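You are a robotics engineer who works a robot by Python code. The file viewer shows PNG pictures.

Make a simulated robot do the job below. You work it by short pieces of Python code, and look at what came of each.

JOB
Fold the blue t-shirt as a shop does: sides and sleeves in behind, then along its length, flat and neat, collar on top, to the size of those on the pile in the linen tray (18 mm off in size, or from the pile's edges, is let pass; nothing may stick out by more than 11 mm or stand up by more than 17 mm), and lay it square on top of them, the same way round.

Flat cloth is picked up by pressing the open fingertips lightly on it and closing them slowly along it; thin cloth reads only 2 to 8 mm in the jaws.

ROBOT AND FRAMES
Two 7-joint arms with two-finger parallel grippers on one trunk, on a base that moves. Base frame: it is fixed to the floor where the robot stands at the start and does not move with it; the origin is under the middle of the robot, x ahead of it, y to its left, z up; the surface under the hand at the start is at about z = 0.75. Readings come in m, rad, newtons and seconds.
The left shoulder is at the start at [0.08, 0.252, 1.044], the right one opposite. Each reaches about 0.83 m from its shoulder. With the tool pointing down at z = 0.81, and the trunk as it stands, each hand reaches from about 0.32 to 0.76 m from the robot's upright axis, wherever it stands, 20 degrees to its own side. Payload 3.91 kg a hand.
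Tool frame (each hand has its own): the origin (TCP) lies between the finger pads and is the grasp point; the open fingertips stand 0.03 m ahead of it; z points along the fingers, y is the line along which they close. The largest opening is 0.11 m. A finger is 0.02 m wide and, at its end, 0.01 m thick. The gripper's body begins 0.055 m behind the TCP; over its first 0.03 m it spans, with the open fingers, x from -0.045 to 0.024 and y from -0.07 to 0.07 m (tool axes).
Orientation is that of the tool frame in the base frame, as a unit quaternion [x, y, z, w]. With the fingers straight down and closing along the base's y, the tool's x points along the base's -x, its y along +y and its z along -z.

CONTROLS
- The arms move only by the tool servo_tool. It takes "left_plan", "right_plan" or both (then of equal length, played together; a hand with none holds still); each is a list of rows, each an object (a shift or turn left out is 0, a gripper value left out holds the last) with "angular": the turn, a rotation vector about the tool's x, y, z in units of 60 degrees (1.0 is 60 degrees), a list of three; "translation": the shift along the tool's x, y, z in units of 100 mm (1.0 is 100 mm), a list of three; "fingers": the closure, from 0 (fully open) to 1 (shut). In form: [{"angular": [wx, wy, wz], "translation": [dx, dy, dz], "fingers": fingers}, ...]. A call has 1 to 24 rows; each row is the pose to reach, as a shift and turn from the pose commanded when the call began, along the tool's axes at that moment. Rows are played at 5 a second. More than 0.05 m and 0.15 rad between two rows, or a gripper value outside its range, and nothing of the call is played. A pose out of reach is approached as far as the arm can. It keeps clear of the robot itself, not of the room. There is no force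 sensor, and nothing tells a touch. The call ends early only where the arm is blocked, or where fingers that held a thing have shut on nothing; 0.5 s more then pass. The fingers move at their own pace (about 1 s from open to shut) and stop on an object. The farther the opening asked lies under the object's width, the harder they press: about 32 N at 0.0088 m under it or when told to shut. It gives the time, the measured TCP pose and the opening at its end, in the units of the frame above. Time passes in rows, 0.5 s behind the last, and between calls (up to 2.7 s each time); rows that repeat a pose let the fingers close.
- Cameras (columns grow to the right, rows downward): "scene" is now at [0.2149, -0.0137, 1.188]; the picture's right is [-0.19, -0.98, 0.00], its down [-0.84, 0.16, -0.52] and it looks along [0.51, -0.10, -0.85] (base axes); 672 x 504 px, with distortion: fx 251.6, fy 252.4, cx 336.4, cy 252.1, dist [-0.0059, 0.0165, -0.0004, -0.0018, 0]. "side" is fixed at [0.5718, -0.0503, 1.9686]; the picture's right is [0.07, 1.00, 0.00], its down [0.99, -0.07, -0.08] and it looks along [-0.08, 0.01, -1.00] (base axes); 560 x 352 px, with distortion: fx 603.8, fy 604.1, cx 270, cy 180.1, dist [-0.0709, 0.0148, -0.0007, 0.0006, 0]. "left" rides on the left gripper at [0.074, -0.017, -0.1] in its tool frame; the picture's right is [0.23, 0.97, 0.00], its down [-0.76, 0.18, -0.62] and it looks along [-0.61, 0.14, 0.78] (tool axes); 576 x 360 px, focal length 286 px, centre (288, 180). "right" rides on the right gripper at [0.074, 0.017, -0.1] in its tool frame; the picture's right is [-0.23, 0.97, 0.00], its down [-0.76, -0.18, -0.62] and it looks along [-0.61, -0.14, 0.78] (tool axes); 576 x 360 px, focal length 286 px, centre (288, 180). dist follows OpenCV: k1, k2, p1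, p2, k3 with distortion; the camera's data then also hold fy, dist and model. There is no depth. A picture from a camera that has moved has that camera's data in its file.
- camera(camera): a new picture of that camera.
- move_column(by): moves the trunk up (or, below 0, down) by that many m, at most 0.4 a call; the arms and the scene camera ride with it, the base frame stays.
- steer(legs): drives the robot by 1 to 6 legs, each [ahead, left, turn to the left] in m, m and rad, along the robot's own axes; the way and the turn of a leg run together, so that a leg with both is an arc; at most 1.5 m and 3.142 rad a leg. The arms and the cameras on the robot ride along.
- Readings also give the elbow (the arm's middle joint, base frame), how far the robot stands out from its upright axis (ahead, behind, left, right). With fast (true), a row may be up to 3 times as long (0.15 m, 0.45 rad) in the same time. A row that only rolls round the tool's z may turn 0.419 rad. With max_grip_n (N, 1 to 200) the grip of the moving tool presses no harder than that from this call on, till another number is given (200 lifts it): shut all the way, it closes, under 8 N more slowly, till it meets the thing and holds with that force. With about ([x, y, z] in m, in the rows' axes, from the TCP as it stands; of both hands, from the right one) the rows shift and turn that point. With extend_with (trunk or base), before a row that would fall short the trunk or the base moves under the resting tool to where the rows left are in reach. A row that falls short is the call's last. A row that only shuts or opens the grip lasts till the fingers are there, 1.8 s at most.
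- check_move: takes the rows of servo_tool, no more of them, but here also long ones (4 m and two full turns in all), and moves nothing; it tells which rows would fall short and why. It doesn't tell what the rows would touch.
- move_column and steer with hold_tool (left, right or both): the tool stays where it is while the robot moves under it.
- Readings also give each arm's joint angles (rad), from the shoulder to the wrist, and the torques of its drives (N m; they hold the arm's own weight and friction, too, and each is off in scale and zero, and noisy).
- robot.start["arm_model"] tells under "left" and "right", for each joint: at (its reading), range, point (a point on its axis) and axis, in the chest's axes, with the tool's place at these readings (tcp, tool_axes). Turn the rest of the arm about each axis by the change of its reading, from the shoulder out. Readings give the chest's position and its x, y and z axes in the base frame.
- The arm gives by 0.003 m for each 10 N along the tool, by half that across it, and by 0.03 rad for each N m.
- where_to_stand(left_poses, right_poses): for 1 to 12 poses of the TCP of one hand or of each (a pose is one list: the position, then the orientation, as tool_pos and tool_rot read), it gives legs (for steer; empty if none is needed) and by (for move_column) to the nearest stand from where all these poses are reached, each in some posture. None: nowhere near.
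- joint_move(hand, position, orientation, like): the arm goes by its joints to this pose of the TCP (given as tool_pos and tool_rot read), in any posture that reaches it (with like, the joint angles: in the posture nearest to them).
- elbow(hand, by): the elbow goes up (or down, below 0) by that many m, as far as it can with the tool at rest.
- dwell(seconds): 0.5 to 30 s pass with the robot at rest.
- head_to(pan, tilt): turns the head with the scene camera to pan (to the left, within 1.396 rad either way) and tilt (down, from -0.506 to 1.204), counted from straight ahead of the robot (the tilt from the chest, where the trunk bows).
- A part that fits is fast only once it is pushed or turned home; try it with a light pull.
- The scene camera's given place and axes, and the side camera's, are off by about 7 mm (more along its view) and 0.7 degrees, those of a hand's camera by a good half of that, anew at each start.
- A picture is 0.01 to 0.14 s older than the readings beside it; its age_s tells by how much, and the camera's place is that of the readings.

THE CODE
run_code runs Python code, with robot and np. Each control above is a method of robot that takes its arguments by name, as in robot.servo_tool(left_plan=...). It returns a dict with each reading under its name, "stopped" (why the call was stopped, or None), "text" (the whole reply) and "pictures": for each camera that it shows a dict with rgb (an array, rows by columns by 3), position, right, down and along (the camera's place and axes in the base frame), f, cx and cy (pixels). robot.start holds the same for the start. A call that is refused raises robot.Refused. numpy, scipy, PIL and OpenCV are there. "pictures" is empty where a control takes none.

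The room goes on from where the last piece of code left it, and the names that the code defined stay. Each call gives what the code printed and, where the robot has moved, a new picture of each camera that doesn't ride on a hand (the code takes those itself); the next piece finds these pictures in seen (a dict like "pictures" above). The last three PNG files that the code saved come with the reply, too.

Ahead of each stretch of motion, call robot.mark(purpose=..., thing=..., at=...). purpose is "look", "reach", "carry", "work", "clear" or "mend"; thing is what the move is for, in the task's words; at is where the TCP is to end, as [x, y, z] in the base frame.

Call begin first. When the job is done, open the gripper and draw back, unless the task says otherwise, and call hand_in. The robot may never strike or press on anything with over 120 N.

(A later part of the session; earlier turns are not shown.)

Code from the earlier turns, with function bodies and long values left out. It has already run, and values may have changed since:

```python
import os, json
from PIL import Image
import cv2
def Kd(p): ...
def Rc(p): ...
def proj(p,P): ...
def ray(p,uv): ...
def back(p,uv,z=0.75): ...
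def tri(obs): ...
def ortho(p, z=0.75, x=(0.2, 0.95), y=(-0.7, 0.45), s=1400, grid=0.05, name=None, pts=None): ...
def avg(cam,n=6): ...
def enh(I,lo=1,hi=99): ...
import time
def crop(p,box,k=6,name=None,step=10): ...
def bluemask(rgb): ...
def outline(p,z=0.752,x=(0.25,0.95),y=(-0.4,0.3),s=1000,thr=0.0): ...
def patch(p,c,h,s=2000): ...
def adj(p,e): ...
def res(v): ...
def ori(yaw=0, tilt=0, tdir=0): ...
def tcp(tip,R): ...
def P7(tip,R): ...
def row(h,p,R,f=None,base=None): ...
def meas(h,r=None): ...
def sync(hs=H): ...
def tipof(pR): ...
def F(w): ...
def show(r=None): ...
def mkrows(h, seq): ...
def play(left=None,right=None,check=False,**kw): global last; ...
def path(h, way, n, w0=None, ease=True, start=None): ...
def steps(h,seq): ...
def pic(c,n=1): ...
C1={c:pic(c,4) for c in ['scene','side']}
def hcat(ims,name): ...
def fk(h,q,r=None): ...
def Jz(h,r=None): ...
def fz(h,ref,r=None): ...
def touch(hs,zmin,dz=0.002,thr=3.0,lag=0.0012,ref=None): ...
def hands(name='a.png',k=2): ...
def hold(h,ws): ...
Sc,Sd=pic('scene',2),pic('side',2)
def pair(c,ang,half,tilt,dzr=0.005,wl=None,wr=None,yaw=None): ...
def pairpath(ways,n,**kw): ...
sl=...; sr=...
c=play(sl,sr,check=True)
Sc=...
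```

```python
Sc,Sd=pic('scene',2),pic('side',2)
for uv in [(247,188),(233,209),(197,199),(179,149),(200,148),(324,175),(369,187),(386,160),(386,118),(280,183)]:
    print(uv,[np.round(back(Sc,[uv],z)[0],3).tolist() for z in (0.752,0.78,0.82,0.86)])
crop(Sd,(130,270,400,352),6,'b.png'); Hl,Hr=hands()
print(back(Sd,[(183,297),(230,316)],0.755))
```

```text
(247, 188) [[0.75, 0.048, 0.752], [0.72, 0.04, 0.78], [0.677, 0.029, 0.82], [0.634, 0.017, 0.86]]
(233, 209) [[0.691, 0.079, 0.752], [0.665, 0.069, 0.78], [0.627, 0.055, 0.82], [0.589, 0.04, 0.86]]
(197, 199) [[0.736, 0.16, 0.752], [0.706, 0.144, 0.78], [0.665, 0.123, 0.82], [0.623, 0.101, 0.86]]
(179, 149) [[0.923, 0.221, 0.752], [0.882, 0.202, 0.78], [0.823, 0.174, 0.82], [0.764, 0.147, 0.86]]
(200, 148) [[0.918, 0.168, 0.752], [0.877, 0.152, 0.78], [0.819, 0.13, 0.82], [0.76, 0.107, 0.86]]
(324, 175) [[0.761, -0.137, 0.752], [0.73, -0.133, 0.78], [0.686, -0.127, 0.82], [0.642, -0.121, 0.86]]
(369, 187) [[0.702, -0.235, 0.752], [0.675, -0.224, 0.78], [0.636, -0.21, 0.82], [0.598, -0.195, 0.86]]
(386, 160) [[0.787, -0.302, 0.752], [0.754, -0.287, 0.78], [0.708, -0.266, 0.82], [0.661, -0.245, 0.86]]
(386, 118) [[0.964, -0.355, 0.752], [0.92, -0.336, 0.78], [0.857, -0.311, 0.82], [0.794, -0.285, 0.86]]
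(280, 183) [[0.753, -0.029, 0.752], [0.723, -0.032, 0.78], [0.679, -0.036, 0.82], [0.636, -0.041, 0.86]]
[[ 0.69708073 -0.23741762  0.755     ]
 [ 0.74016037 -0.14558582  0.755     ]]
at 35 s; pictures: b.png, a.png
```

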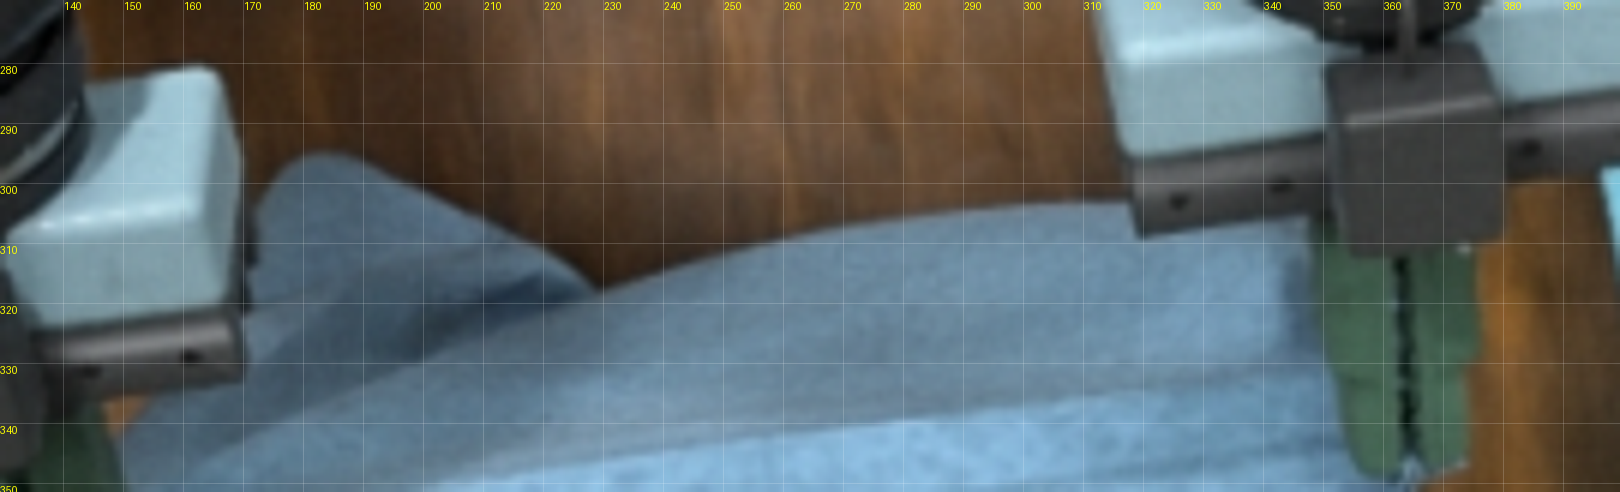

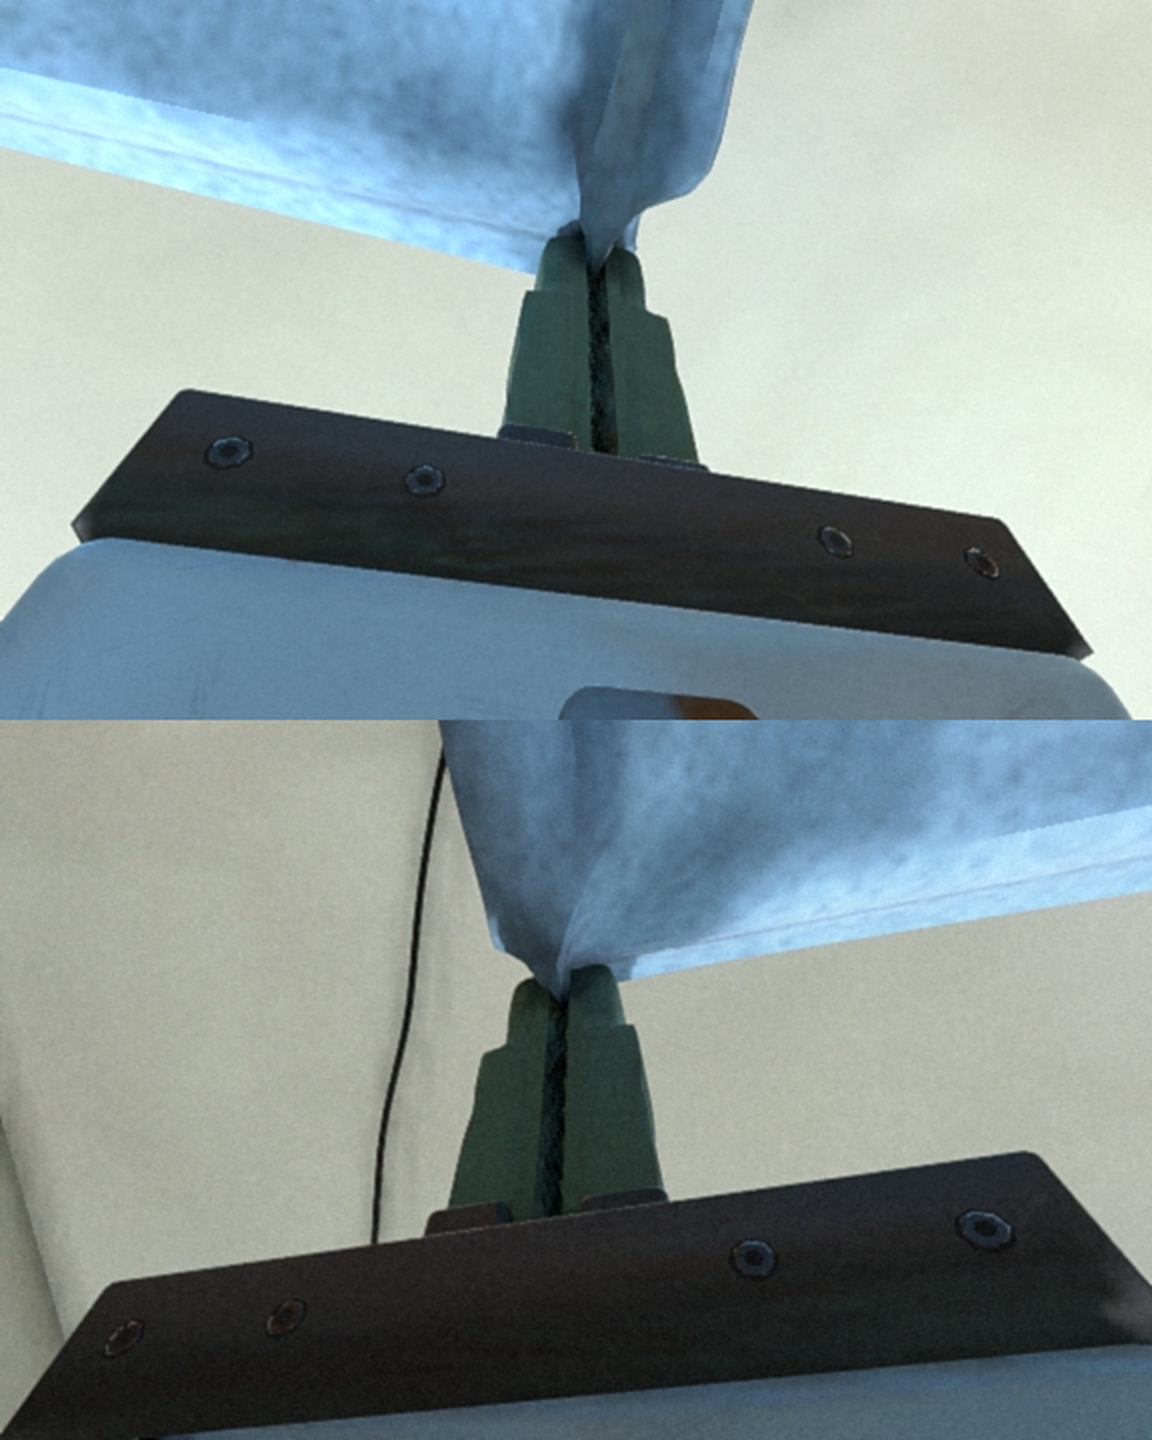

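```python
import shutil,multiprocessing
print(shutil.which('gcc'),shutil.which('cc'),shutil.which('g++'),multiprocessing.cpu_count())
for m in ('numba','matplotlib','mujoco','torch'):
    try: __import__(m);print(m,'ok')
    except Exception as e: print(m,'no')
src='''
import numpy as np, scipy.sparse as sp, cv2
from scipy.spatial import Delaunay
half=[(0,0),(0,0.18),(0.295,0.182),(0.283,0.222),(0.38,0.28),(0.452,0.168),(0.488,0.075),(0.503,0.059),(0.49,0.035),(0.488,0)]
def mesh(h=0.02):
    poly=np.array(half+[(u,-v) for u,v in half[-2:0:-1]])
    B=[]
    for a,b in zip(poly,np.roll(poly,-1,0)):
        n=max(1,int(round(np.linalg.norm(b-a)/h))); B+=[a+(b-a)*i/n for i in range(n)]
    c=(poly*1000).astype(np.float32)
    I=[]
    for i,u in enumerate(np.arange(0,0.52,h*0.866)):
        for v in (np.arange(-20,21)+0.5*(i%2))*h:
            if cv2.pointPolygonTest(c,(float(u*1000),float(v*1000)),True)>h*550: I.append((u,v))
    U=np.array(B+I);T=Delaunay(U).simplices
    ar=lambda t:0.5*((U[t[1],0]-U[t[0],0])*(U[t[2],1]-U[t[0],1])-(U[t[1],1]-U[t[0],1])*(U[t[2],0]-U[t[0],0]))
    T=np.array([t if ar(t)>0 else t[::-1] for t in T if abs(ar(t))>1e-5 and cv2.pointPolygonTest(c,tuple(map(float,U[t].mean(0)*1000)),True)>0.5])
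    return U,T,len(B)
class Cloth:
    def __init__(s,c=0.03,mu=0.4,h=0.02,ks=150.,damp=3.):
        s.U,s.T,s.nb=mesh(h);U,T=s.U,s.T;n=len(U);s.mu=mu;s.ks=ks;s.damp=damp
        d1=U[T[:,1]]-U[T[:,0]];d2=U[T[:,2]]-U[T[:,0]];A=0.5*abs(d1[:,0]*d2[:,1]-d1[:,1]*d2[:,0])
        s.m=np.zeros(n);np.add.at(s.m,T.ravel(),np.repeat(A/3*0.3,3))
        E={}
        for k,t in enumerate(T):
            for i in range(3): E.setdefault(tuple(sorted((t[i],t[(i+1)%3]))),[]).append((t[(i+2)%3],k))
        e=np.array(list(E));s.e=e;s.L=np.linalg.norm(U[e[:,0]]-U[e[:,1]],axis=1)
        s.D=sp.csr_matrix((np.tile([1.,-1.],len(e)),(np.repeat(np.arange(len(e)),2),e.ravel())),shape=(len(e),n));s.Dt=s.D.T.tocsr()
        cot=lambda a,b:(a@b)/abs(a[0]*b[1]-a[1]*b[0])
        K=sp.lil_matrix((n,n));Bs=0.3*9.81*c**3
        for (i,j),o in E.items():
            if len(o)<2: continue
            (k,a),(l,b)=o
            c01=cot(U[j]-U[i],U[k]-U[i]);c02=cot(U[j]-U[i],U[l]-U[i]);c03=cot(U[i]-U[j],U[k]-U[j]);c04=cot(U[i]-U[j],U[l]-U[j])
            w=np.array([c03+c04,c01+c02,-c01-c03,-c02-c04]);ix=[i,j,k,l]
            K[np.ix_(ix,ix)]+=Bs*np.outer(w,w)/(A[a]+A[b])
        s.K=K.tocsr();s.x=np.c_[U,np.zeros(n)];s.v=np.zeros((n,3));s.dt=2e-4;s.ms=np.maximum(s.m,np.median(s.m)*0.8)
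    def near(s,u,r=0.012):
        d=np.linalg.norm(s.U-u,axis=1);return np.array([np.argmin(d)])
    def run(s,T,pins=()):
        # pins: (index array, function of t in 0..1 -> positions)
        n=int(T/s.dt);dt=s.dt;x,v=s.x,s.v;im=dt/s.ms[:,None];g=s.m*9.81
        tab=[(ix,np.array([f(t) for t in np.linspace(0,1,201)])) for ix,f in pins]
        for it in range(n):
            d=s.D@x;l=np.sqrt(np.einsum('ij,ij->i',d,d));dv=s.D@v
            f=-(s.Dt@(d*(s.ks*(l-s.L)/l)[:,None]+dv*0.002))-s.K@x;f[:,2]-=g
            v+=f*im;v*=1-s.damp*dt
            pen=np.maximum(-(x[:,2]/dt+v[:,2]),0);v[:,2]+=pen
            sp_=np.hypot(v[:,0],v[:,1])+1e-12;v[:,:2]*=np.maximum(1-s.mu*pen/sp_,0)[:,None]
            x+=v*dt
            a=(it+1)/n*200;i=min(int(a),199);a-=i
            for ix,P in tab: x[ix]=P[i]*(1-a)+P[i+1]*a; v[ix]=(P[i+1]-P[i])*200/T
def poly(pts):
    pts=np.array(pts,float);d=np.r_[0,np.cumsum(np.linalg.norm(np.diff(pts,axis=0),axis=1)+1e-9)];d/=d[-1]
    return lambda t:np.array([np.interp(t,d,pts[:,k]) for k in range(3)])
'''
open('cl.py','w').write(src)
import importlib,sys,copy;sys.path.insert(0,'.');import cl;importlib.reload(cl)
def render(cs,p,size=None,bg=None):
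    im=np.full(p['rgb'].shape,90,np.uint8) if bg is None else bg.copy()
    X=cs.x+[0,0,0.752];uv=proj(p,X);T=cs.T
    N=np.cross(X[T[:,1]]-X[T[:,0]],X[T[:,2]]-X[T[:,0]]);N/=np.linalg.norm(N,axis=1,keepdims=True)
    cen=X[T].mean(1)-p['position'];dep=np.linalg.norm(cen,axis=1)
    for k in np.argsort(-dep if not p.get('top') else X[T].mean(1)[:,2]):
        s_=-(N[k]@cen[k])/dep[k];b=0.35+0.65*abs(s_)
        cv2.fillConvexPoly(im,np.round(uv[T[k]]*8).astype(np.int32),tuple(int(b*c) for c in((120,170,255) if s_>0 else (255,200,120))),cv2.LINE_AA,3)
    return im
def flip_sim(c,mu):
    cs=cl.Cloth(c,mu);cs.x=np.c_[0.87-cs.U[:,0],-0.052-cs.U[:,1],np.zeros(len(cs.U))]
    a=cs.near((0.01,-0.15));b=cs.near((0.01,0.15));out=[]
    hw=np.linalg.norm(cs.U[a]-cs.U[b])/2-0.001
    def mv(pts,T):
        P=[[cs.x[a][0]],[cs.x[b][0]]]
        for x,y,z,an in pts:
            an=np.radians(an);v=np.array([-np.sin(an),np.cos(an),0])*hw;q=np.array([x,y,z-0.755]);P[0].append(q+v);P[1].append(q-v)
        cs.run(T,[(a,cl.poly(P[0])),(b,cl.poly(P[1]))])
    cs.a,cs.b,cs.hw=a,b,hw
    mv([(0.84,-0.052,0.79,0),(0.68,-0.057,0.96,0)],2);mv([(0.68,-0.057,0.96,0)],0.5);out.append(copy.deepcopy(cs))
    mv([(0.655,-0.067,1.10,0),(0.68,-0.079,1.24,0),(0.795,-0.083,1.275,2)],3.4);mv([(0.795,-0.083,1.275,2)],1.5);out.append(copy.deepcopy(cs))
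    mv([(0.852,-0.076,1.245,4),(0.835,-0.077,1.222,5),(0.78,-0.082,1.198,5),(0.745,-0.085,1.165,5)],3.2);mv([(0.745,-0.085,1.165,5)],1);out.append(copy.deepcopy(cs))
    return out
t0=time.time();o=flip_sim(0.03,0.4);print(time.time()-t0,len(o[0].U))
Image.fromarray(np.hstack([render(c,Sc)[0:380,80:500] for c in o])).save('a.png')
```

```text
None None None 2
numba no
matplotlib no
mujoco ok
torch no
33.42469096183777 599
at 35 s; pictures: a.png
```

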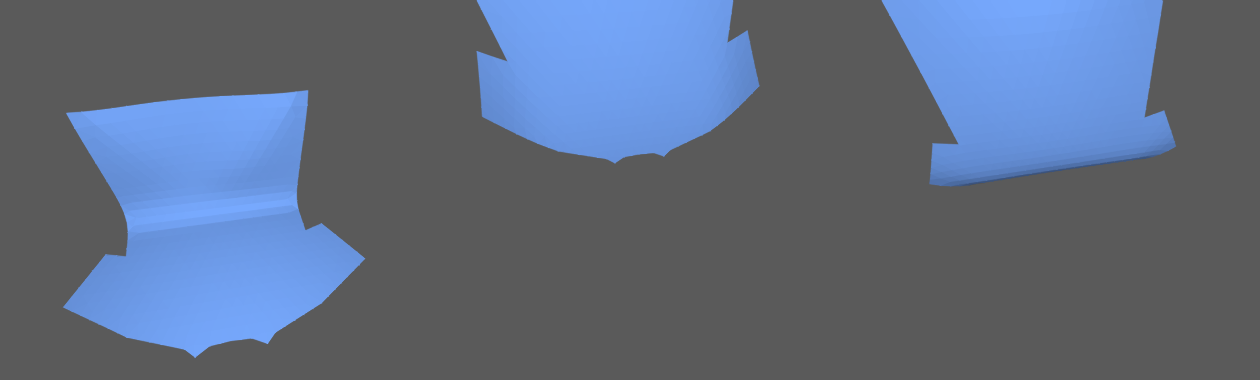

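```python
OS={}
for c_ in (0.02,0.014):
    OS[c_]=flip_sim(c_,0.4)
Image.fromarray(np.vstack([np.hstack([render(c,Sc)[0:380,80:500] for c in o]) for o in OS.values()])).save('a.png')
```

```text
at 35 s; pictures: a.png
```

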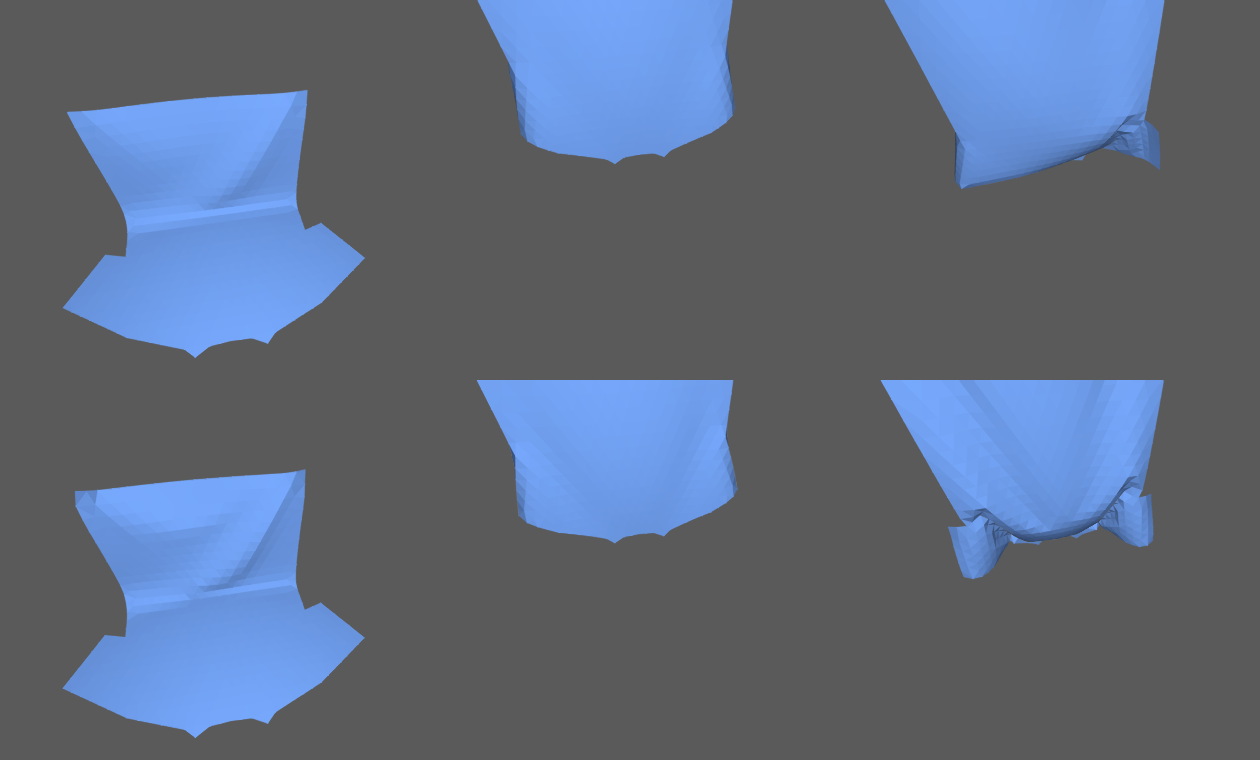

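```python
TOP={'position':np.array([0.55,-0.09,5.752]),'right':np.array([0,-1.,0]),'down':np.array([-1.,0,0]),'along':np.array([0,0,-1.]),'f':2600,'cx':180,'cy':200,'rgb':np.zeros((400,360,3),np.uint8),'top':1}
def smv(cs,pts,T):
    a,b,hw=cs.a,cs.b,cs.hw;P=[[cs.x[a][0].copy()],[cs.x[b][0].copy()]]
    for x,y,z,an in pts:
        an=np.radians(an);v=np.array([-np.sin(an),np.cos(an),0])*hw;q=np.array([x,y,z-0.755]);P[0].append(q+v);P[1].append(q-v)
    cs.run(T,[(a,cl.poly(P[0])),(b,cl.poly(P[1]))])
OS[0.0165]=flip_sim(0.0165,0.5)
END=(0.315,-0.125,0.775,5)
plans={'nat':[([(0.60,-0.098,1.02,5),(0.42,-0.115,0.87,5),END],3.5)],
'drag':[([(0.62,-0.096,1.15,5),(0.50,-0.107,1.05,5),(0.36,-0.12,0.88,5),(0.28,-0.128,0.775,5)],3.5)],
'liftdrag':[([(0.72,-0.087,1.205,5),(0.62,-0.096,1.18,5),(0.50,-0.107,1.08,5),(0.34,-0.12,0.88,5),(0.26,-0.128,0.775,5)],4)]}
rows=[]
t0=time.time()
for c_ in (0.014,0.0165):
    ims=[render(OS[c_][2],Sc)[0:400,120:480]]
    for nm,pl_ in plans.items():
        cs=copy.deepcopy(OS[c_][2])
        for pts,T in pl_: smv(cs,pts,T)
        smv(cs,[pts[-1]],0.4);ims.append(render(cs,TOP))
    rows.append(np.hstack(ims))
print(time.time()-t0)
Image.fromarray(np.vstack(rows)).save('a.png')
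```

```text
66.05550932884216
at 35 s; pictures: a.png
```

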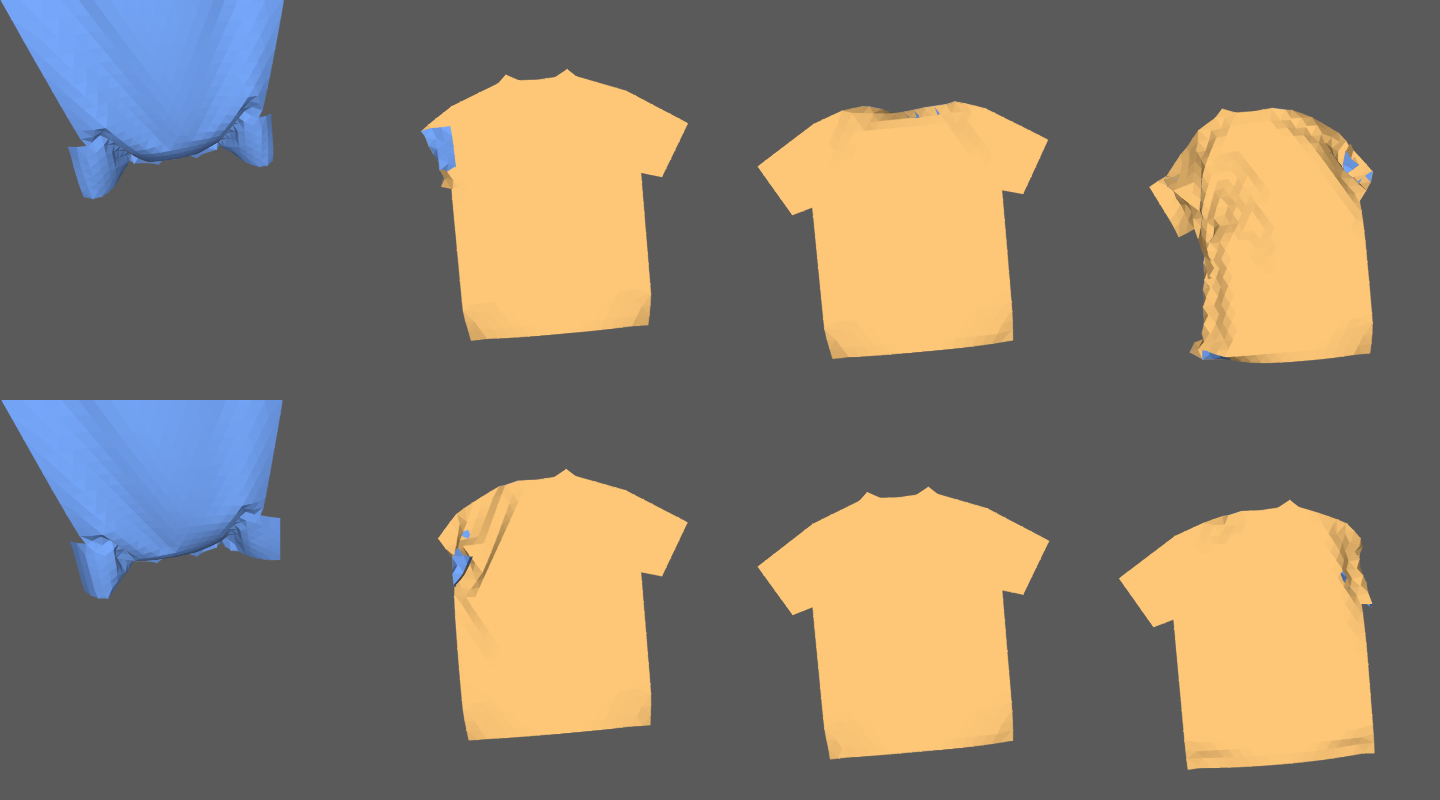

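```python
last=robot.steer(legs=[[-0.11,-0.015,0]]); sync(); show()
Sc=pic('scene'); crop(Sc,(120,20,440,220),5,'a.png',20)
```

```text
t 36.4 stopped None base [-0.0435, -0.0725, 0.004]
left tip [0.6236 0.0439 1.1656] err mm [0. 0. 0.] rot [0. 0. 0.] w 0.0032 elb [0.3199, 0.293, 1.179] q [2.59, 0.44, -1.43, 1.6, 1.02, -1.54, 1.19] tq [22.4, -0.49, 4.19, -3.85, -1.12, -0.04, -0.01]
right tip [ 0.6485 -0.2448  1.1702] err mm [0. 0. 0.] rot [0. 0. 0.] w 0.0029 elb [0.304, -0.491, 1.1573] q [2.54, 0.6, -1.37, 1.57, -2.04, 1.34, -2.23] tq [18.77, -1.2, 6.99, -3.22, -0.62, -0.65, 0.16]
at 37 s; pictures: scene, side, a.png
```

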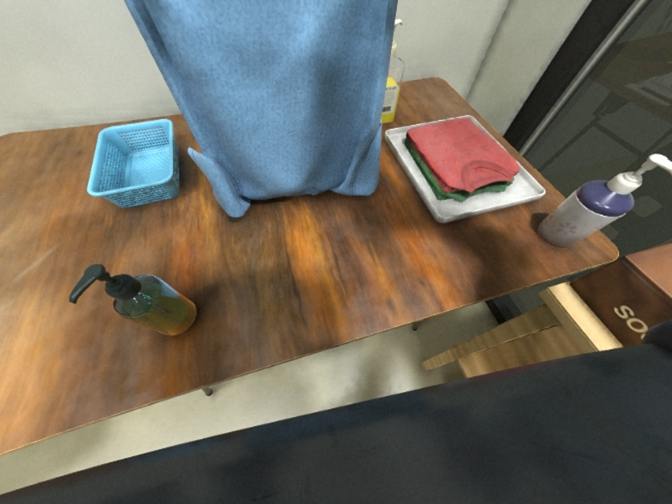

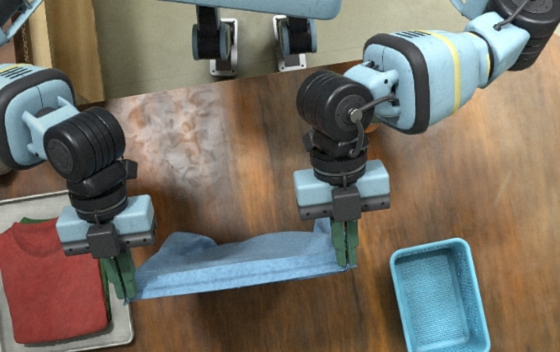

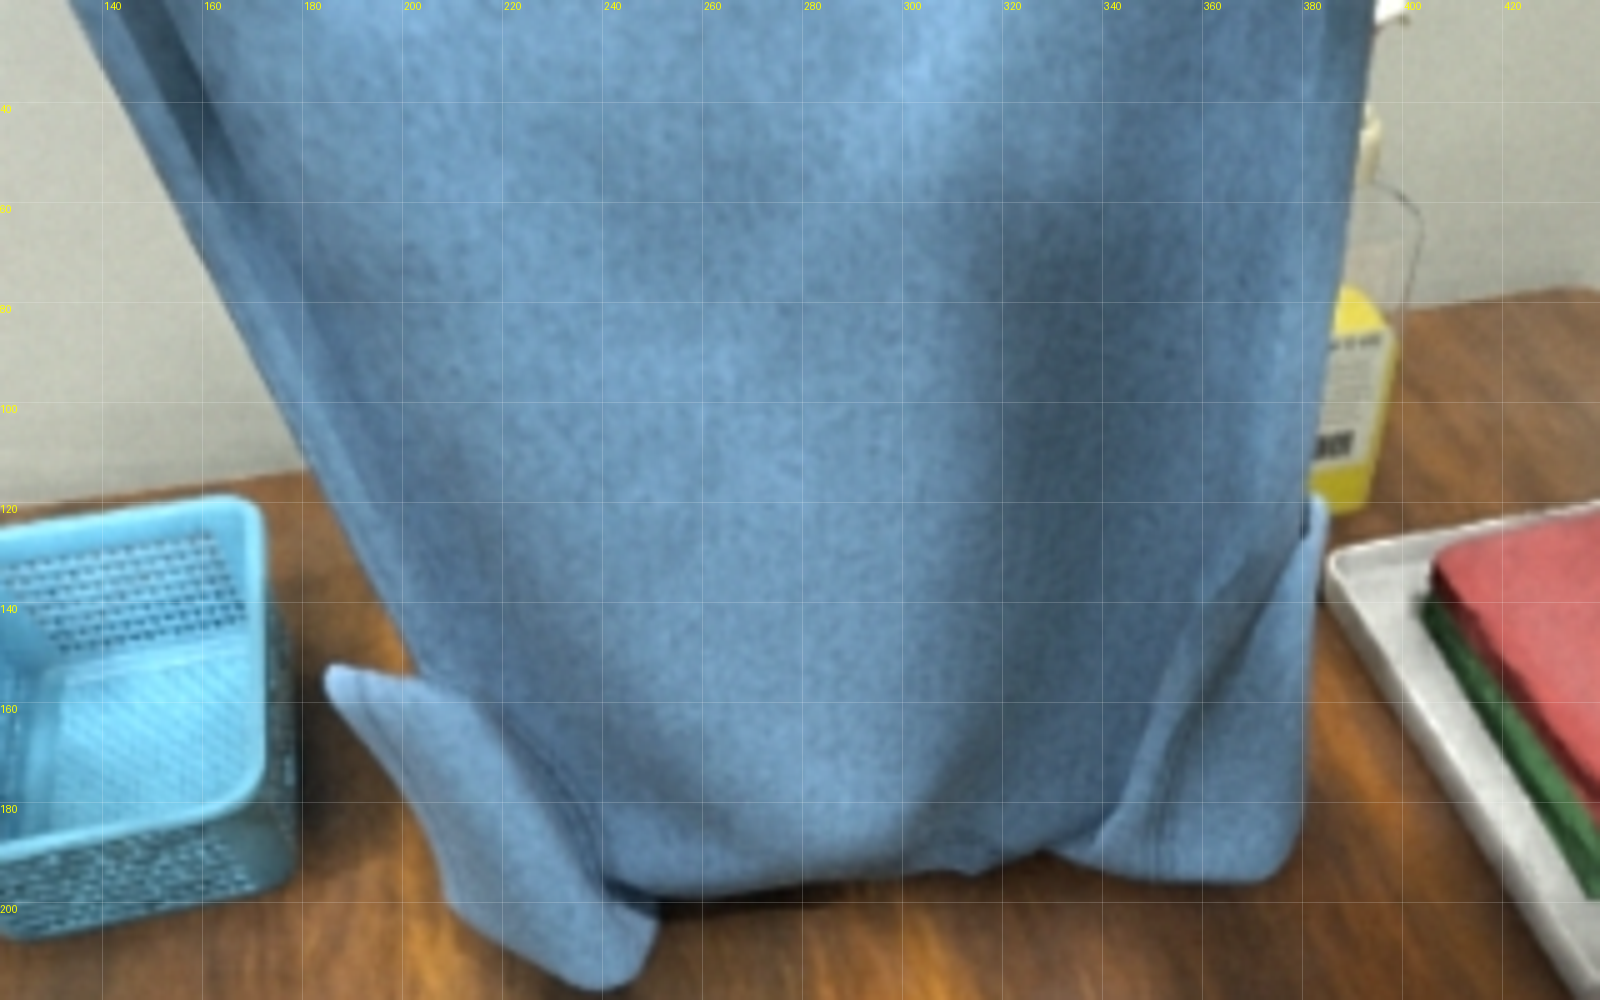

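```python
def hang_state(c,mu,damp,x0=0.56,side=+1):
    cs=cl.Cloth(c,mu,damp=6.);cs.dt=4e-4
    a=cs.near((0.01,-0.15));b=cs.near((0.01,0.15));cs.a,cs.b=a,b;cs.hw=np.linalg.norm(cs.U[a]-cs.U[b])/2-0.001
    u,v=cs.U.T
    cs.x=np.c_[x0+side*0.04*np.clip((abs(v)-0.16)/0.12,0,1)**2,-0.09-v,1.265-0.755-(u-cs.U[a][0,0])]
    smv(cs,[(x0,-0.09,1.265,0)],0.3);smv(cs,[(x0,-0.09,1.265,0)],2.5);cs.damp=damp;return cs
def rows_sim(cs,rows,tau=0.1,tail=0.8):
    # rows: (x,z) at 5 Hz, followed through a lag
    p0=(cs.x[cs.a][0]+cs.x[cs.b][0])/2
    P=np.array([[p0[0],p0[2]+0.755]]+list(rows));T=0.2*len(rows)+tail
    t=np.arange(0,T+1e-9,0.005);X=np.c_[np.interp(t,0.2*np.arange(len(P)),P[:,0]),np.interp(t,0.2*np.arange(len(P)),P[:,1])]
    for rep in range(2):
        Y=X.copy()
        for i in range(1,len(t)):Y[i]=Y[i-1]+(X[i]-Y[i-1])*0.005/(tau/2+0.005)
        X=Y
    f=lambda s:(lambda u:np.array([np.interp(u*T,t,X[:,0]),p0[1]+s*cs.hw,np.interp(u*T,t,X[:,1])-0.755]))
    cs.run(T,[(cs.a,f(1)),(cs.b,f(-1))]);return cs
def flat_err(cs):
    A_=np.c_[cs.U[:,0],-cs.U[:,1]];B_=cs.x[:,:2];a=A_-A_.mean(0);b=B_-B_.mean(0)
    u,s,vt=np.linalg.svd(a.T@b);e=np.linalg.norm(a@(u@vt)-b,axis=1);return e.max(),e[(cs.U[:,0]>0.4)&(abs(cs.U[:,1])<0.12)].max()
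t0=time.time()
HS={(c,d,sd):hang_state(c,0.2,d,side=sd) for c,d,sd in [(0.015,1.,1),(0.018,3.,1),(0.0165,2.,-1)]}
flings={
'A':[(0.64,1.265),(0.74,1.265),(0.76,1.25),(0.70,1.17),(0.61,1.07),(0.52,0.97),(0.44,0.88),(0.38,0.82),(0.33,0.79)],
'B':[(0.66,1.265),(0.77,1.25),(0.72,1.17),(0.62,1.07),(0.52,0.97),(0.44,0.88),(0.38,0.82),(0.33,0.79)],
'C':[(0.68,1.265),(0.78,1.25),(0.66,1.19),(0.55,1.09),(0.46,0.98),(0.40,0.88),(0.36,0.82),(0.33,0.79)],
'D':[(0.66,1.265),(0.77,1.265),(0.76,1.24),(0.63,1.18),(0.53,1.07),(0.45,0.96),(0.39,0.86),(0.33,0.79)]}
def job(a):
    k,nm=a;cs=rows_sim(copy.deepcopy(HS[k]),flings[nm]);return cs
R_=[[job((k,nm)) for nm in flings] for k in HS]
print(time.time()-t0)
Image.fromarray(np.vstack([np.hstack([render(c,TOP) for c in r]) for r in R_])).save('a.png')
```

```text
32.29362201690674
at 37 s; pictures: a.png
```

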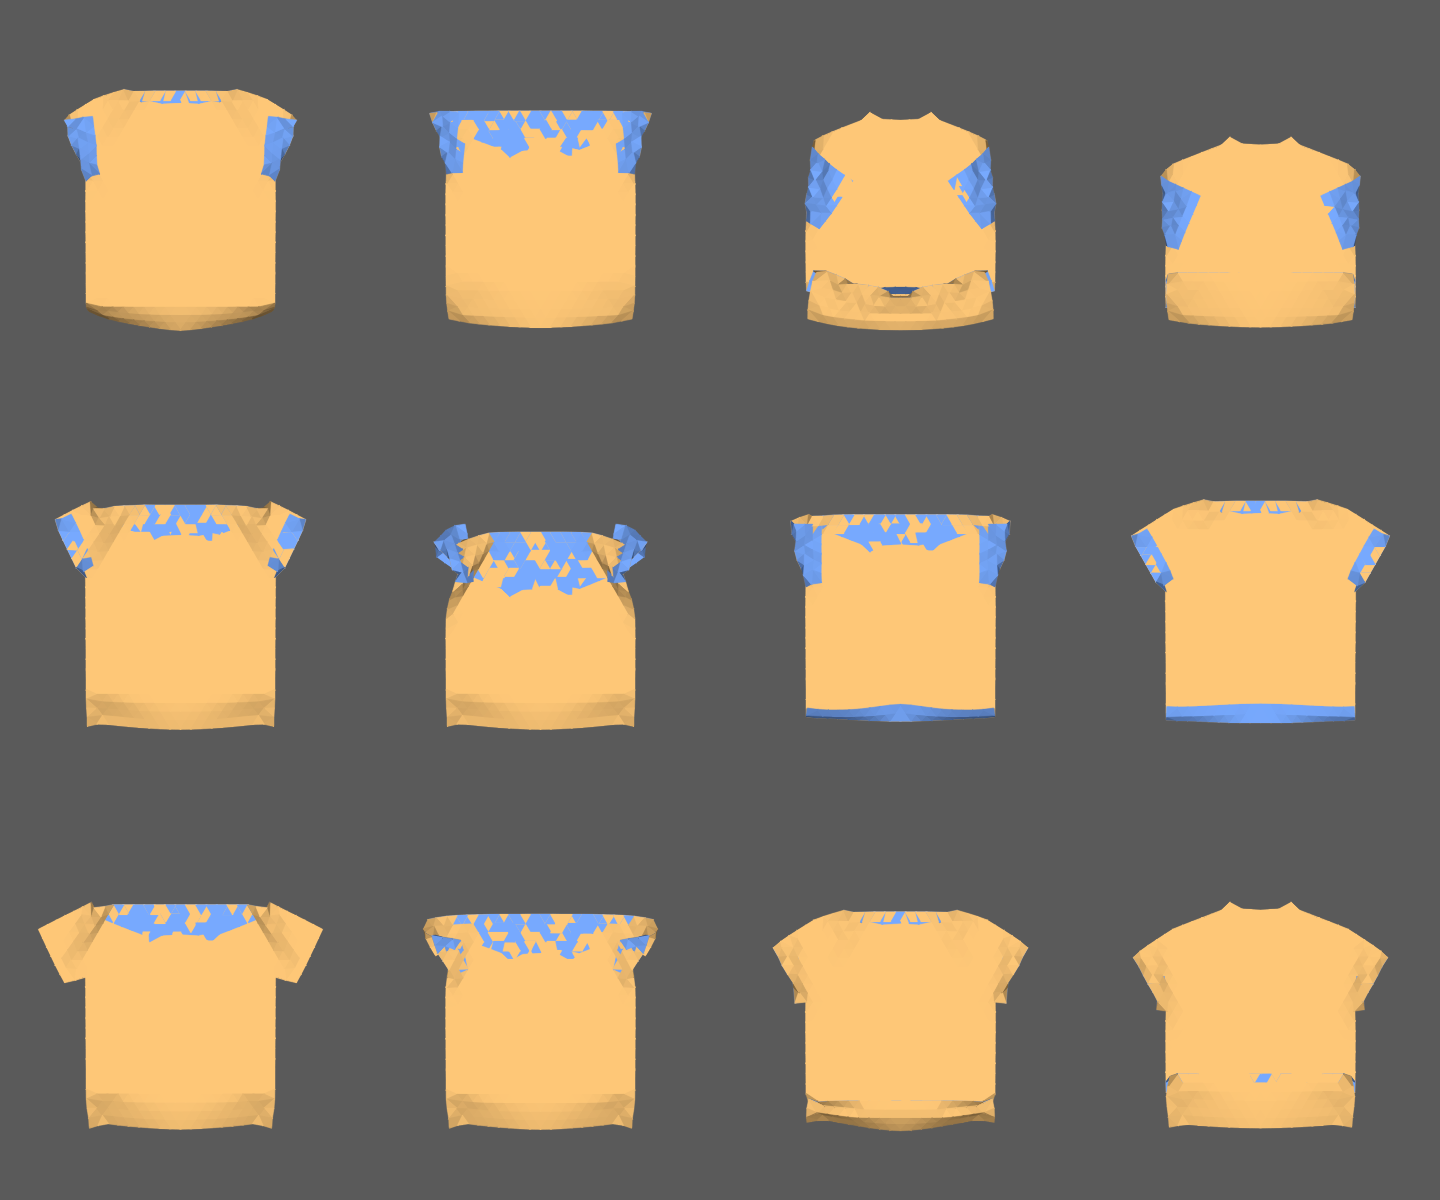

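```python
def flip_sim2(c,mu,damp=3.):
    cs=hang_state(c,mu,damp,x0=0.795)
    smv(cs,[(0.795,-0.083,1.275,2)],0.5);smv(cs,[(0.795,-0.083,1.275,2)],1);out=[copy.deepcopy(cs)]
    smv(cs,[(0.852,-0.076,1.245,4),(0.835,-0.077,1.222,5),(0.78,-0.082,1.198,5),(0.745,-0.085,1.165,5)],3.2);smv(cs,[(0.745,-0.085,1.165,5)],1);out.append(copy.deepcopy(cs))
    smv(cs,[(0.636,-0.10,1.165,5)],0.9);smv(cs,[(0.636,-0.10,1.165,5)],1);out.append(copy.deepcopy(cs))
    return out
def pmap(f,args):
    import pickle
    pids=[]
    for k in range(2):
        pid=os.fork()
        if pid==0:
            try: pickle.dump([f(a) for a in args[k::2]],open('/tmp/pm%d.pkl'%k,'wb'))
            finally: os._exit(0)
        pids.append(pid)
    for p in pids: os.waitpid(p,0)
    out=[None]*len(args)
    for k in range(2): out[k::2]=pickle.load(open('/tmp/pm%d.pkl'%k,'rb'))
    return out
t0=time.time()
args=[(0.0165,0.12),(0.0165,0.25),(0.02,0.12),(0.02,0.25)]
O2=pmap(lambda a:flip_sim2(*a),args);print(time.time()-t0)
SIDEV={'position':np.array([0.7,-5.09,0.95]),'right':np.array([1.,0,0]),'down':np.array([0,0,-1.]),'along':np.array([0,1.,0]),'f':2600,'cx':130,'cy':130,'rgb':np.zeros((260,260,3),np.uint8)}
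Image.fromarray(np.vstack([np.hstack([render(o[0],C1['scene'])[0:260,120:440],render(o[0],SIDEV),render(o[1],C1['scene'])[0:260,120:440],render(o[2],Sc)[0:260,120:440],render(o[2],SIDEV)]) for o in O2])).save('a.png')
Sd=pic('side',2);crop(Sd,(110,200,370,320),6,'b.png')
```

```text
Traceback (most recent call last):
  File "code22", line 23, in <module>
    O2=pmap(lambda a:flip_sim2(*a),args);print(time.time()-t0)
  File "code22", line 19, in pmap
    for k in range(2): out[k::2]=pickle.load(open('/tmp/pm%d.pkl'%k,'rb'))
                                 ~~~~~~~~~~~^^^^^^^^^^^^^^^^^^^^^^^^^^^^^^
EOFError: Ran out of input
at 37 s; pictures: none, as the robot has not moved
```

```python
t0=time.time()
args=[(0.0165,0.12),(0.0165,0.25),(0.02,0.12),(0.02,0.25)]
O2=[flip_sim2(*a) for a in args];print(time.time()-t0)
SIDEV={'position':np.array([0.7,-5.09,0.95]),'right':np.array([1.,0,0]),'down':np.array([0,0,-1.]),'along':np.array([0,1.,0]),'f':2600,'cx':130,'cy':130,'rgb':np.zeros((260,260,3),np.uint8)}
Image.fromarray(np.vstack([np.hstack([render(o[0],C1['scene'])[0:260,120:440],render(o[0],SIDEV),render(o[1],C1['scene'])[0:260,120:440],render(o[2],Sc)[0:260,120:440],render(o[2],SIDEV)]) for o in O2])).save('a.png')
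Sd=pic('side',2);crop(Sd,(110,200,370,320),6,'b.png')
```

```text
50.69958853721619
at 39 s; pictures: a.png, b.png
```

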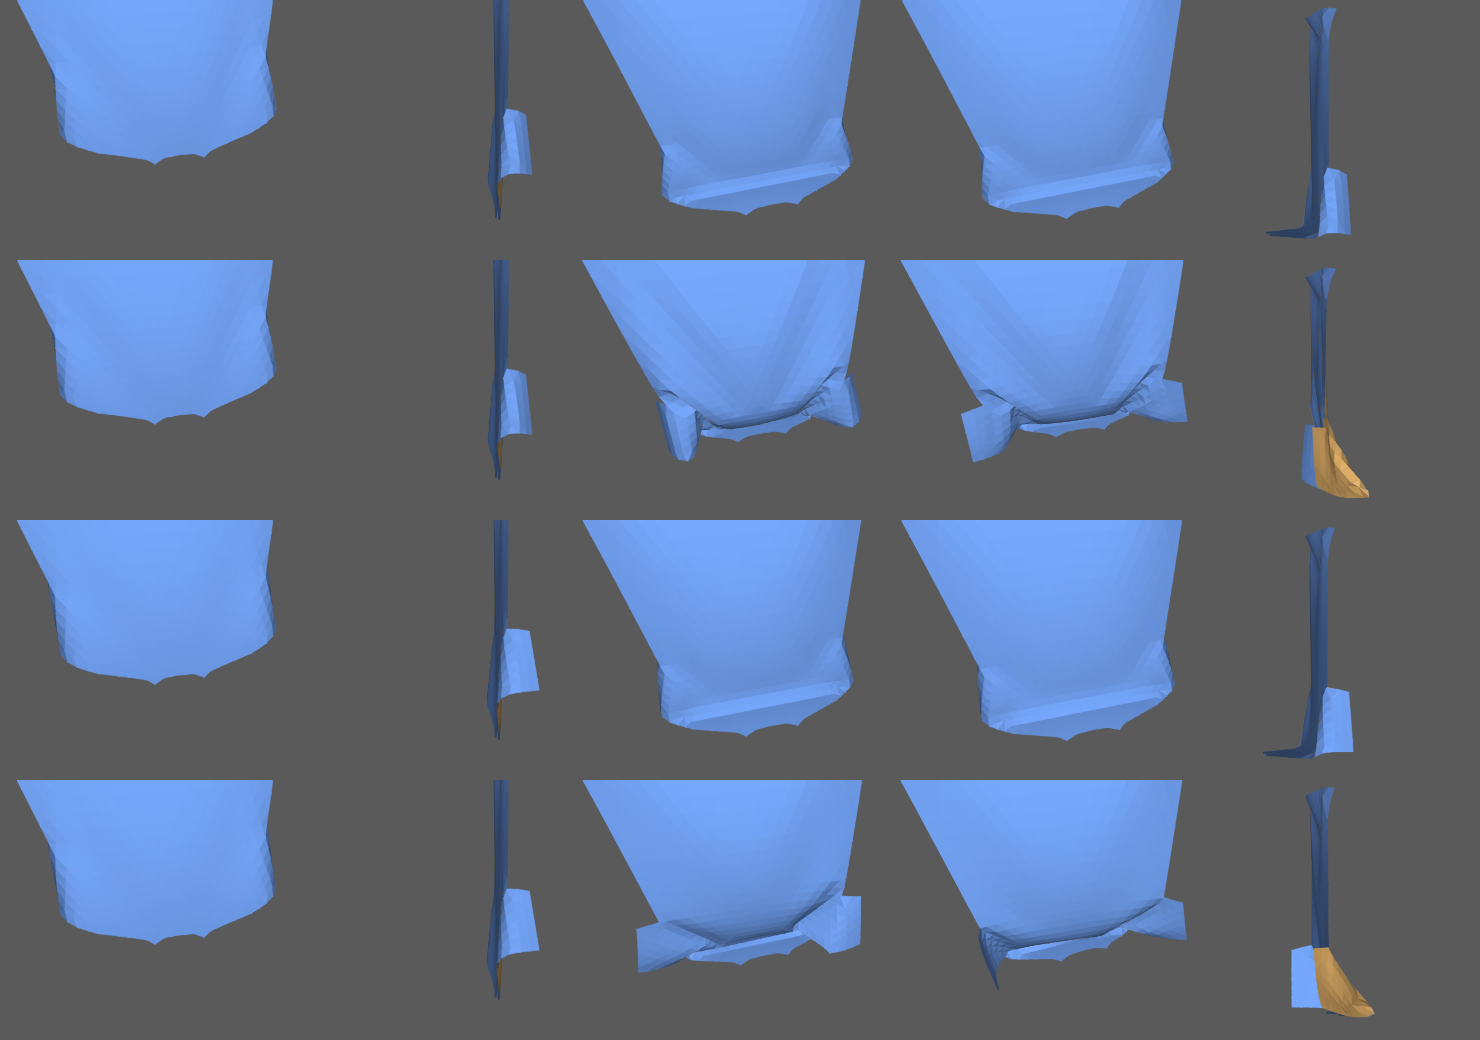

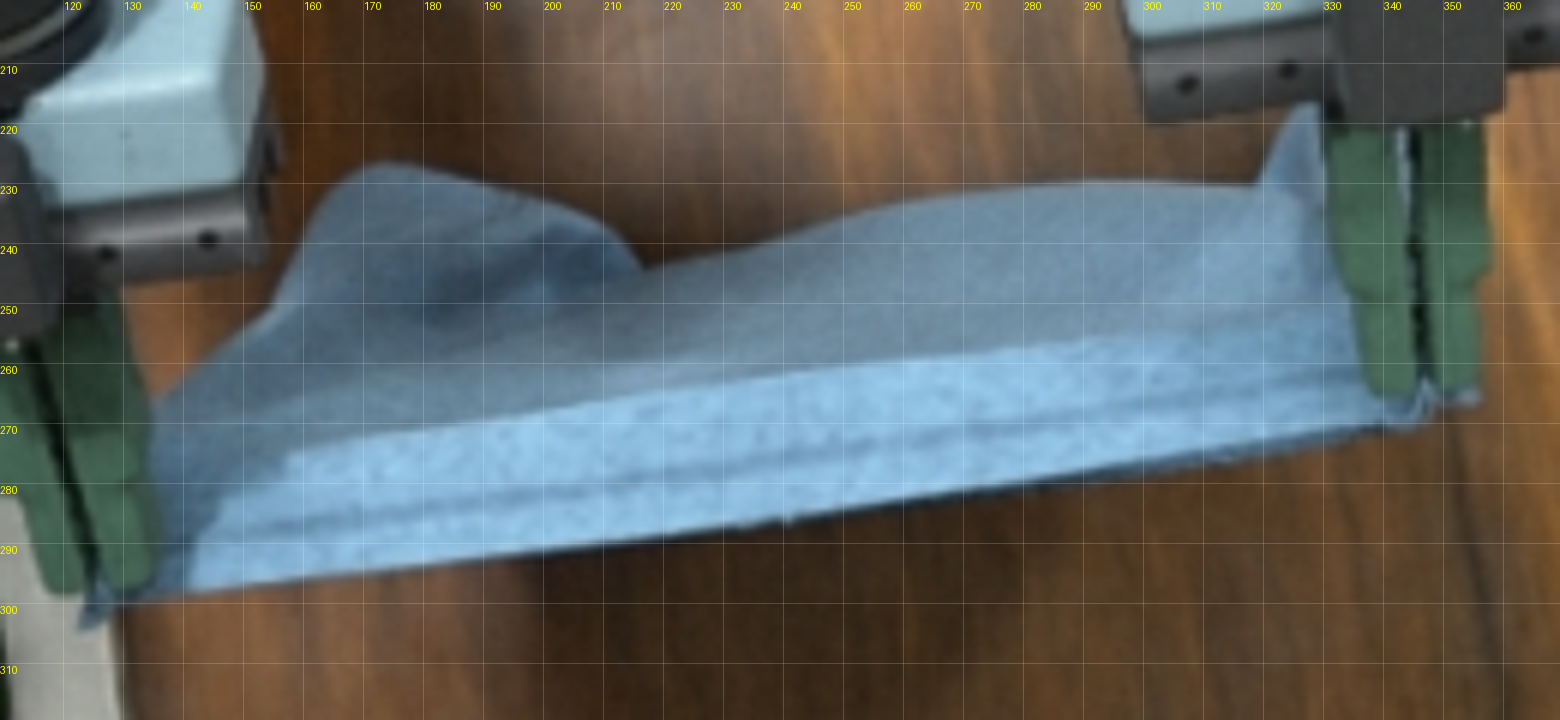

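```python
src2='''
import os
os.environ['OMP_NUM_THREADS']='1';os.environ['OPENBLAS_NUM_THREADS']='1'
import numpy as np,copy,sys,json,time,cl
def smv(cs,pts,T):
    a,b,hw=cs.a,cs.b,cs.hw;P=[[cs.x[a][0].copy()],[cs.x[b][0].copy()]]
    for x,y,z in pts:
        v=np.array([0,hw,0]);q=np.array([x,y,z-0.755]);P[0].append(q+v);P[1].append(q-v)
    cs.run(T,[(a,cl.poly(P[0])),(b,cl.poly(P[1]))])
def hang_state(c,mu,damp,x0=0.56,side=+1):
    cs=cl.Cloth(c,mu,h=0.024,ks=80,damp=6.);cs.dt=7e-4
    a=cs.near((0.01,-0.15));b=cs.near((0.01,0.15));cs.a,cs.b=a,b;cs.hw=np.linalg.norm(cs.U[a]-cs.U[b])/2-0.001
    u,v=cs.U.T
    cs.x=np.c_[x0+side*0.04*np.clip((abs(v)-0.16)/0.12,0,1)**2,-0.09-v,1.265-0.755-(u-cs.U[a][0,0])]
    smv(cs,[(x0,-0.09,1.265)],3);cs.damp=damp;cs.x[:,2]-=cs.x[:,2].min()-0.02;return cs
def rows_sim(cs,rows,tau=0.1,tail=0.5):
    p0=(cs.x[cs.a][0]+cs.x[cs.b][0])/2
    P=np.array([[0,0]]+list(rows))+[p0[0],p0[2]];T=0.2*len(rows)+tail
    t=np.arange(0,T+1e-9,0.005);X=np.c_[np.interp(t,0.2*np.arange(len(P)),P[:,0]),np.interp(t,0.2*np.arange(len(P)),P[:,1])]
    for rep in range(2):
        Y=X.copy()
        for i in range(1,len(t)):Y[i]=Y[i-1]+(X[i]-Y[i-1])*0.005/(tau/2+0.005)
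        X=Y
    f=lambda s:(lambda u:np.array([np.interp(u*T,t,X[:,0]),p0[1]+s*cs.hw,np.interp(u*T,t,X[:,1])]))
    cs.run(T,[(cs.a,f(1)),(cs.b,f(-1))]);return cs
def mk(v):
    D=np.array(v).reshape(-1,2).copy();n=np.linalg.norm(D,axis=1);D*=np.minimum(1,0.14/np.maximum(n,1e-9))[:,None]
    R=np.cumsum(D,0);R[:,0]=np.minimum(R[:,0],0.24);R[:,1]=np.clip(R[:,1],-0.36,0.03)
    e=np.array([-0.20,-0.42]);k=max(2,int(np.ceil(np.linalg.norm(e-R[-1])/0.06)))
    return list(R)+[R[-1]+(e-R[-1])*(i+1)/k for i in range(k)]
def score(cs):
    m=cs.U[:,0]>0.27;A=np.c_[cs.U[m,0],-cs.U[m,1]];B=cs.x[m,:2]
    core=(cs.U[m,0]<0.36)&(abs(cs.U[m,1])<0.1);off=(B[core]-A[core]).mean(0);e=np.linalg.norm(A+off-B,axis=1)
    mid=abs(cs.U[m,1])<0.13
    return 2*e[mid].max()+e[~mid].max()+max(0,0.29-off[0])*0.5,e[mid].max(),e[~mid].max(),off[0]
if __name__=='__main__':
    k=int(sys.argv[1]);rng=np.random.default_rng(k)
    HS=[hang_state(*a) for a in [(0.0165,0.3,0.7),(0.02,0.3,2.5),(0.0165,0.3,2.5),(0.02,0.3,0.7)]]
    m=np.array([[(.10,0),(.11,0),(-.01,-.025),(-.13,-.05),(-.08,-.08),(-.04,-.07),(-.03,-.05)],[(.07,0),(.10,0),(.07,0),(-.10,-.02),(-.10,-.07),(-.05,-.07),(-.03,-.05)]][k]).ravel();sg=np.full(14,0.025)
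    best=[]
    for g in range(10):
        for i in range(14):
            v=m+sg*rng.normal(size=14)*(i>0);rows=mk(v);S=[]
            for h in HS:
                S.append(score(rows_sim(copy.deepcopy(h),rows)))
            sc=float(np.mean([s[0] for s in S]));best.append((sc,v))
            open('search%d.jsonl'%k,'a').write(json.dumps([sc,v.tolist(),np.round(S,3).tolist()])+'\\n')
        best.sort(key=lambda t:t[0]);E=np.array([b[1] for b in best[:5]]);m=E.mean(0);sg=0.6*sg+0.4*E.std(0)+0.001
'''
open('search.py','w').write(src2)
import subprocess
procs=[subprocess.Popen([sys.executable,'search.py',str(k)],stdout=open('s%d.log'%k,'w'),stderr=subprocess.STDOUT) for k in range(2)]
time.sleep(60)
def best(k,n=3):
    L=[json.loads(l) for l in open('search%d.jsonl'%k)];print(k,len(L));L.sort(key=lambda t:t[0])
    for l in L[:n]:print(round(l[0],3),np.round(l[1],3).tolist(),l[2])
    return L
print(open('s0.log').read())
for k in range(2):best(k)
```

```text
0 8
0.131 [0.101, 0.017, 0.135, -0.015, 0.036, -0.058, -0.147, -0.027, -0.079, -0.03, -0.035, -0.086, -0.039, -0.077] [[0.149, 0.0, 0.106, 0.205], [0.159, 0.001, 0.158, 0.296], [0.177, 0.0, 0.177, 0.291], [0.037, 0.0, 0.0, 0.219]]
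0.175 [0.1, 0.0, 0.11, 0.0, -0.01, -0.025, -0.13, -0.05, -0.08, -0.08, -0.04, -0.07, -0.03, -0.05] [[0.233, 0.0, 0.16, 0.146], [0.182, 0.0, 0.158, 0.243], [0.22, 0.0, 0.193, 0.238], [0.066, 0.0, 0.0, 0.158]]
0.18 [0.134, 0.02, 0.117, -0.008, 0.026, 0.024, -0.085, -0.017, -0.071, -0.11, -0.04, -0.054, -0.062, -0.04] [[0.262, 0.059, 0.095, 0.189], [0.036, 0.0, 0.035, 0.288], [0.188, 0.0, 0.185, 0.286], [0.234, 0.048, 0.095, 0.206]]
1 7
0.089 [0.068, -0.024, 0.098, 0.002, 0.071, -0.013, -0.085, 0.002, -0.092, -0.09, -0.032, -0.083, -0.008, -0.077] [[0.21, 0.001, 0.178, 0.23], [0.001, 0.0, 0.0, 0.306], [0.12, 0.0, 0.119, 0.306], [0.027, 0.0, 0.0, 0.237]]
0.097 [0.092, 0.017, 0.084, -0.0, 0.081, 0.012, -0.078, -0.014, -0.102, -0.076, -0.024, -0.126, -0.033, -0.049] [[0.188, 0.002, 0.152, 0.225], [0.001, 0.0, 0.0, 0.306], [0.174, 0.0, 0.174, 0.307], [0.023, 0.0, 0.001, 0.246]]
0.131 [0.101, -0.007, 0.08, 0.019, 0.076, 0.022, -0.109, -0.057, -0.103, -0.081, -0.031, -0.065, -0.071, -0.08] [[0.25, 0.001, 0.178, 0.148], [0.016, 0.0, 0.0, 0.259], [0.193, 0.0, 0.175, 0.256], [0.065, 0.0, 0.0, 0.16]]
at 39 s; pictures: none, as the robot has not moved
```

```python
Sc2=pic('scene',4)
for z in (0.785,):
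    hcat([ortho(p,z,(0.48,0.80),(-0.63,-0.35),1900,0.02) for p in (C1['scene'],Sc2,C1['side'])],'a.png')
time.sleep(200)
for k in range(2):best(k,2)
```

```text
0 49
0.048 [0.091, 0.04, 0.124, -0.017, 0.001, -0.031, -0.087, -0.066, -0.075, -0.06, -0.059, -0.112, -0.062, -0.059] [[0.172, 0.001, 0.158, 0.264], [0.001, 0.0, 0.0, 0.303], [0.0, 0.0, 0.0, 0.303], [0.018, 0.0, 0.0, 0.255]]
0.073 [0.131, 0.023, 0.127, -0.005, 0.017, -0.031, -0.125, -0.036, -0.084, -0.078, -0.028, -0.116, -0.005, -0.031] [[0.137, 0.0, 0.119, 0.255], [0.0, 0.0, 0.0, 0.297], [0.139, 0.0, 0.139, 0.297], [0.015, 0.0, 0.0, 0.262]]
1 46
0.03 [0.119, 0.013, 0.114, 0.025, 0.067, 0.005, -0.103, -0.047, -0.063, -0.098, -0.04, -0.147, -0.023, -0.048] [[0.0, 0.0, 0.0, 0.291], [0.001, 0.0, 0.0, 0.305], [0.12, 0.0, 0.119, 0.304], [0.0, 0.0, 0.0, 0.291]]
0.053 [0.077, 0.034, 0.121, -0.028, 0.083, 0.031, -0.048, -0.057, -0.111, -0.064, -0.058, -0.115, -0.033, -0.048] [[0.011, 0.0, 0.0, 0.268], [0.001, 0.0, 0.0, 0.298], [0.19, 0.0, 0.19, 0.297], [0.009, 0.0, 0.0, 0.272]]
at 42 s; pictures: a.png
```

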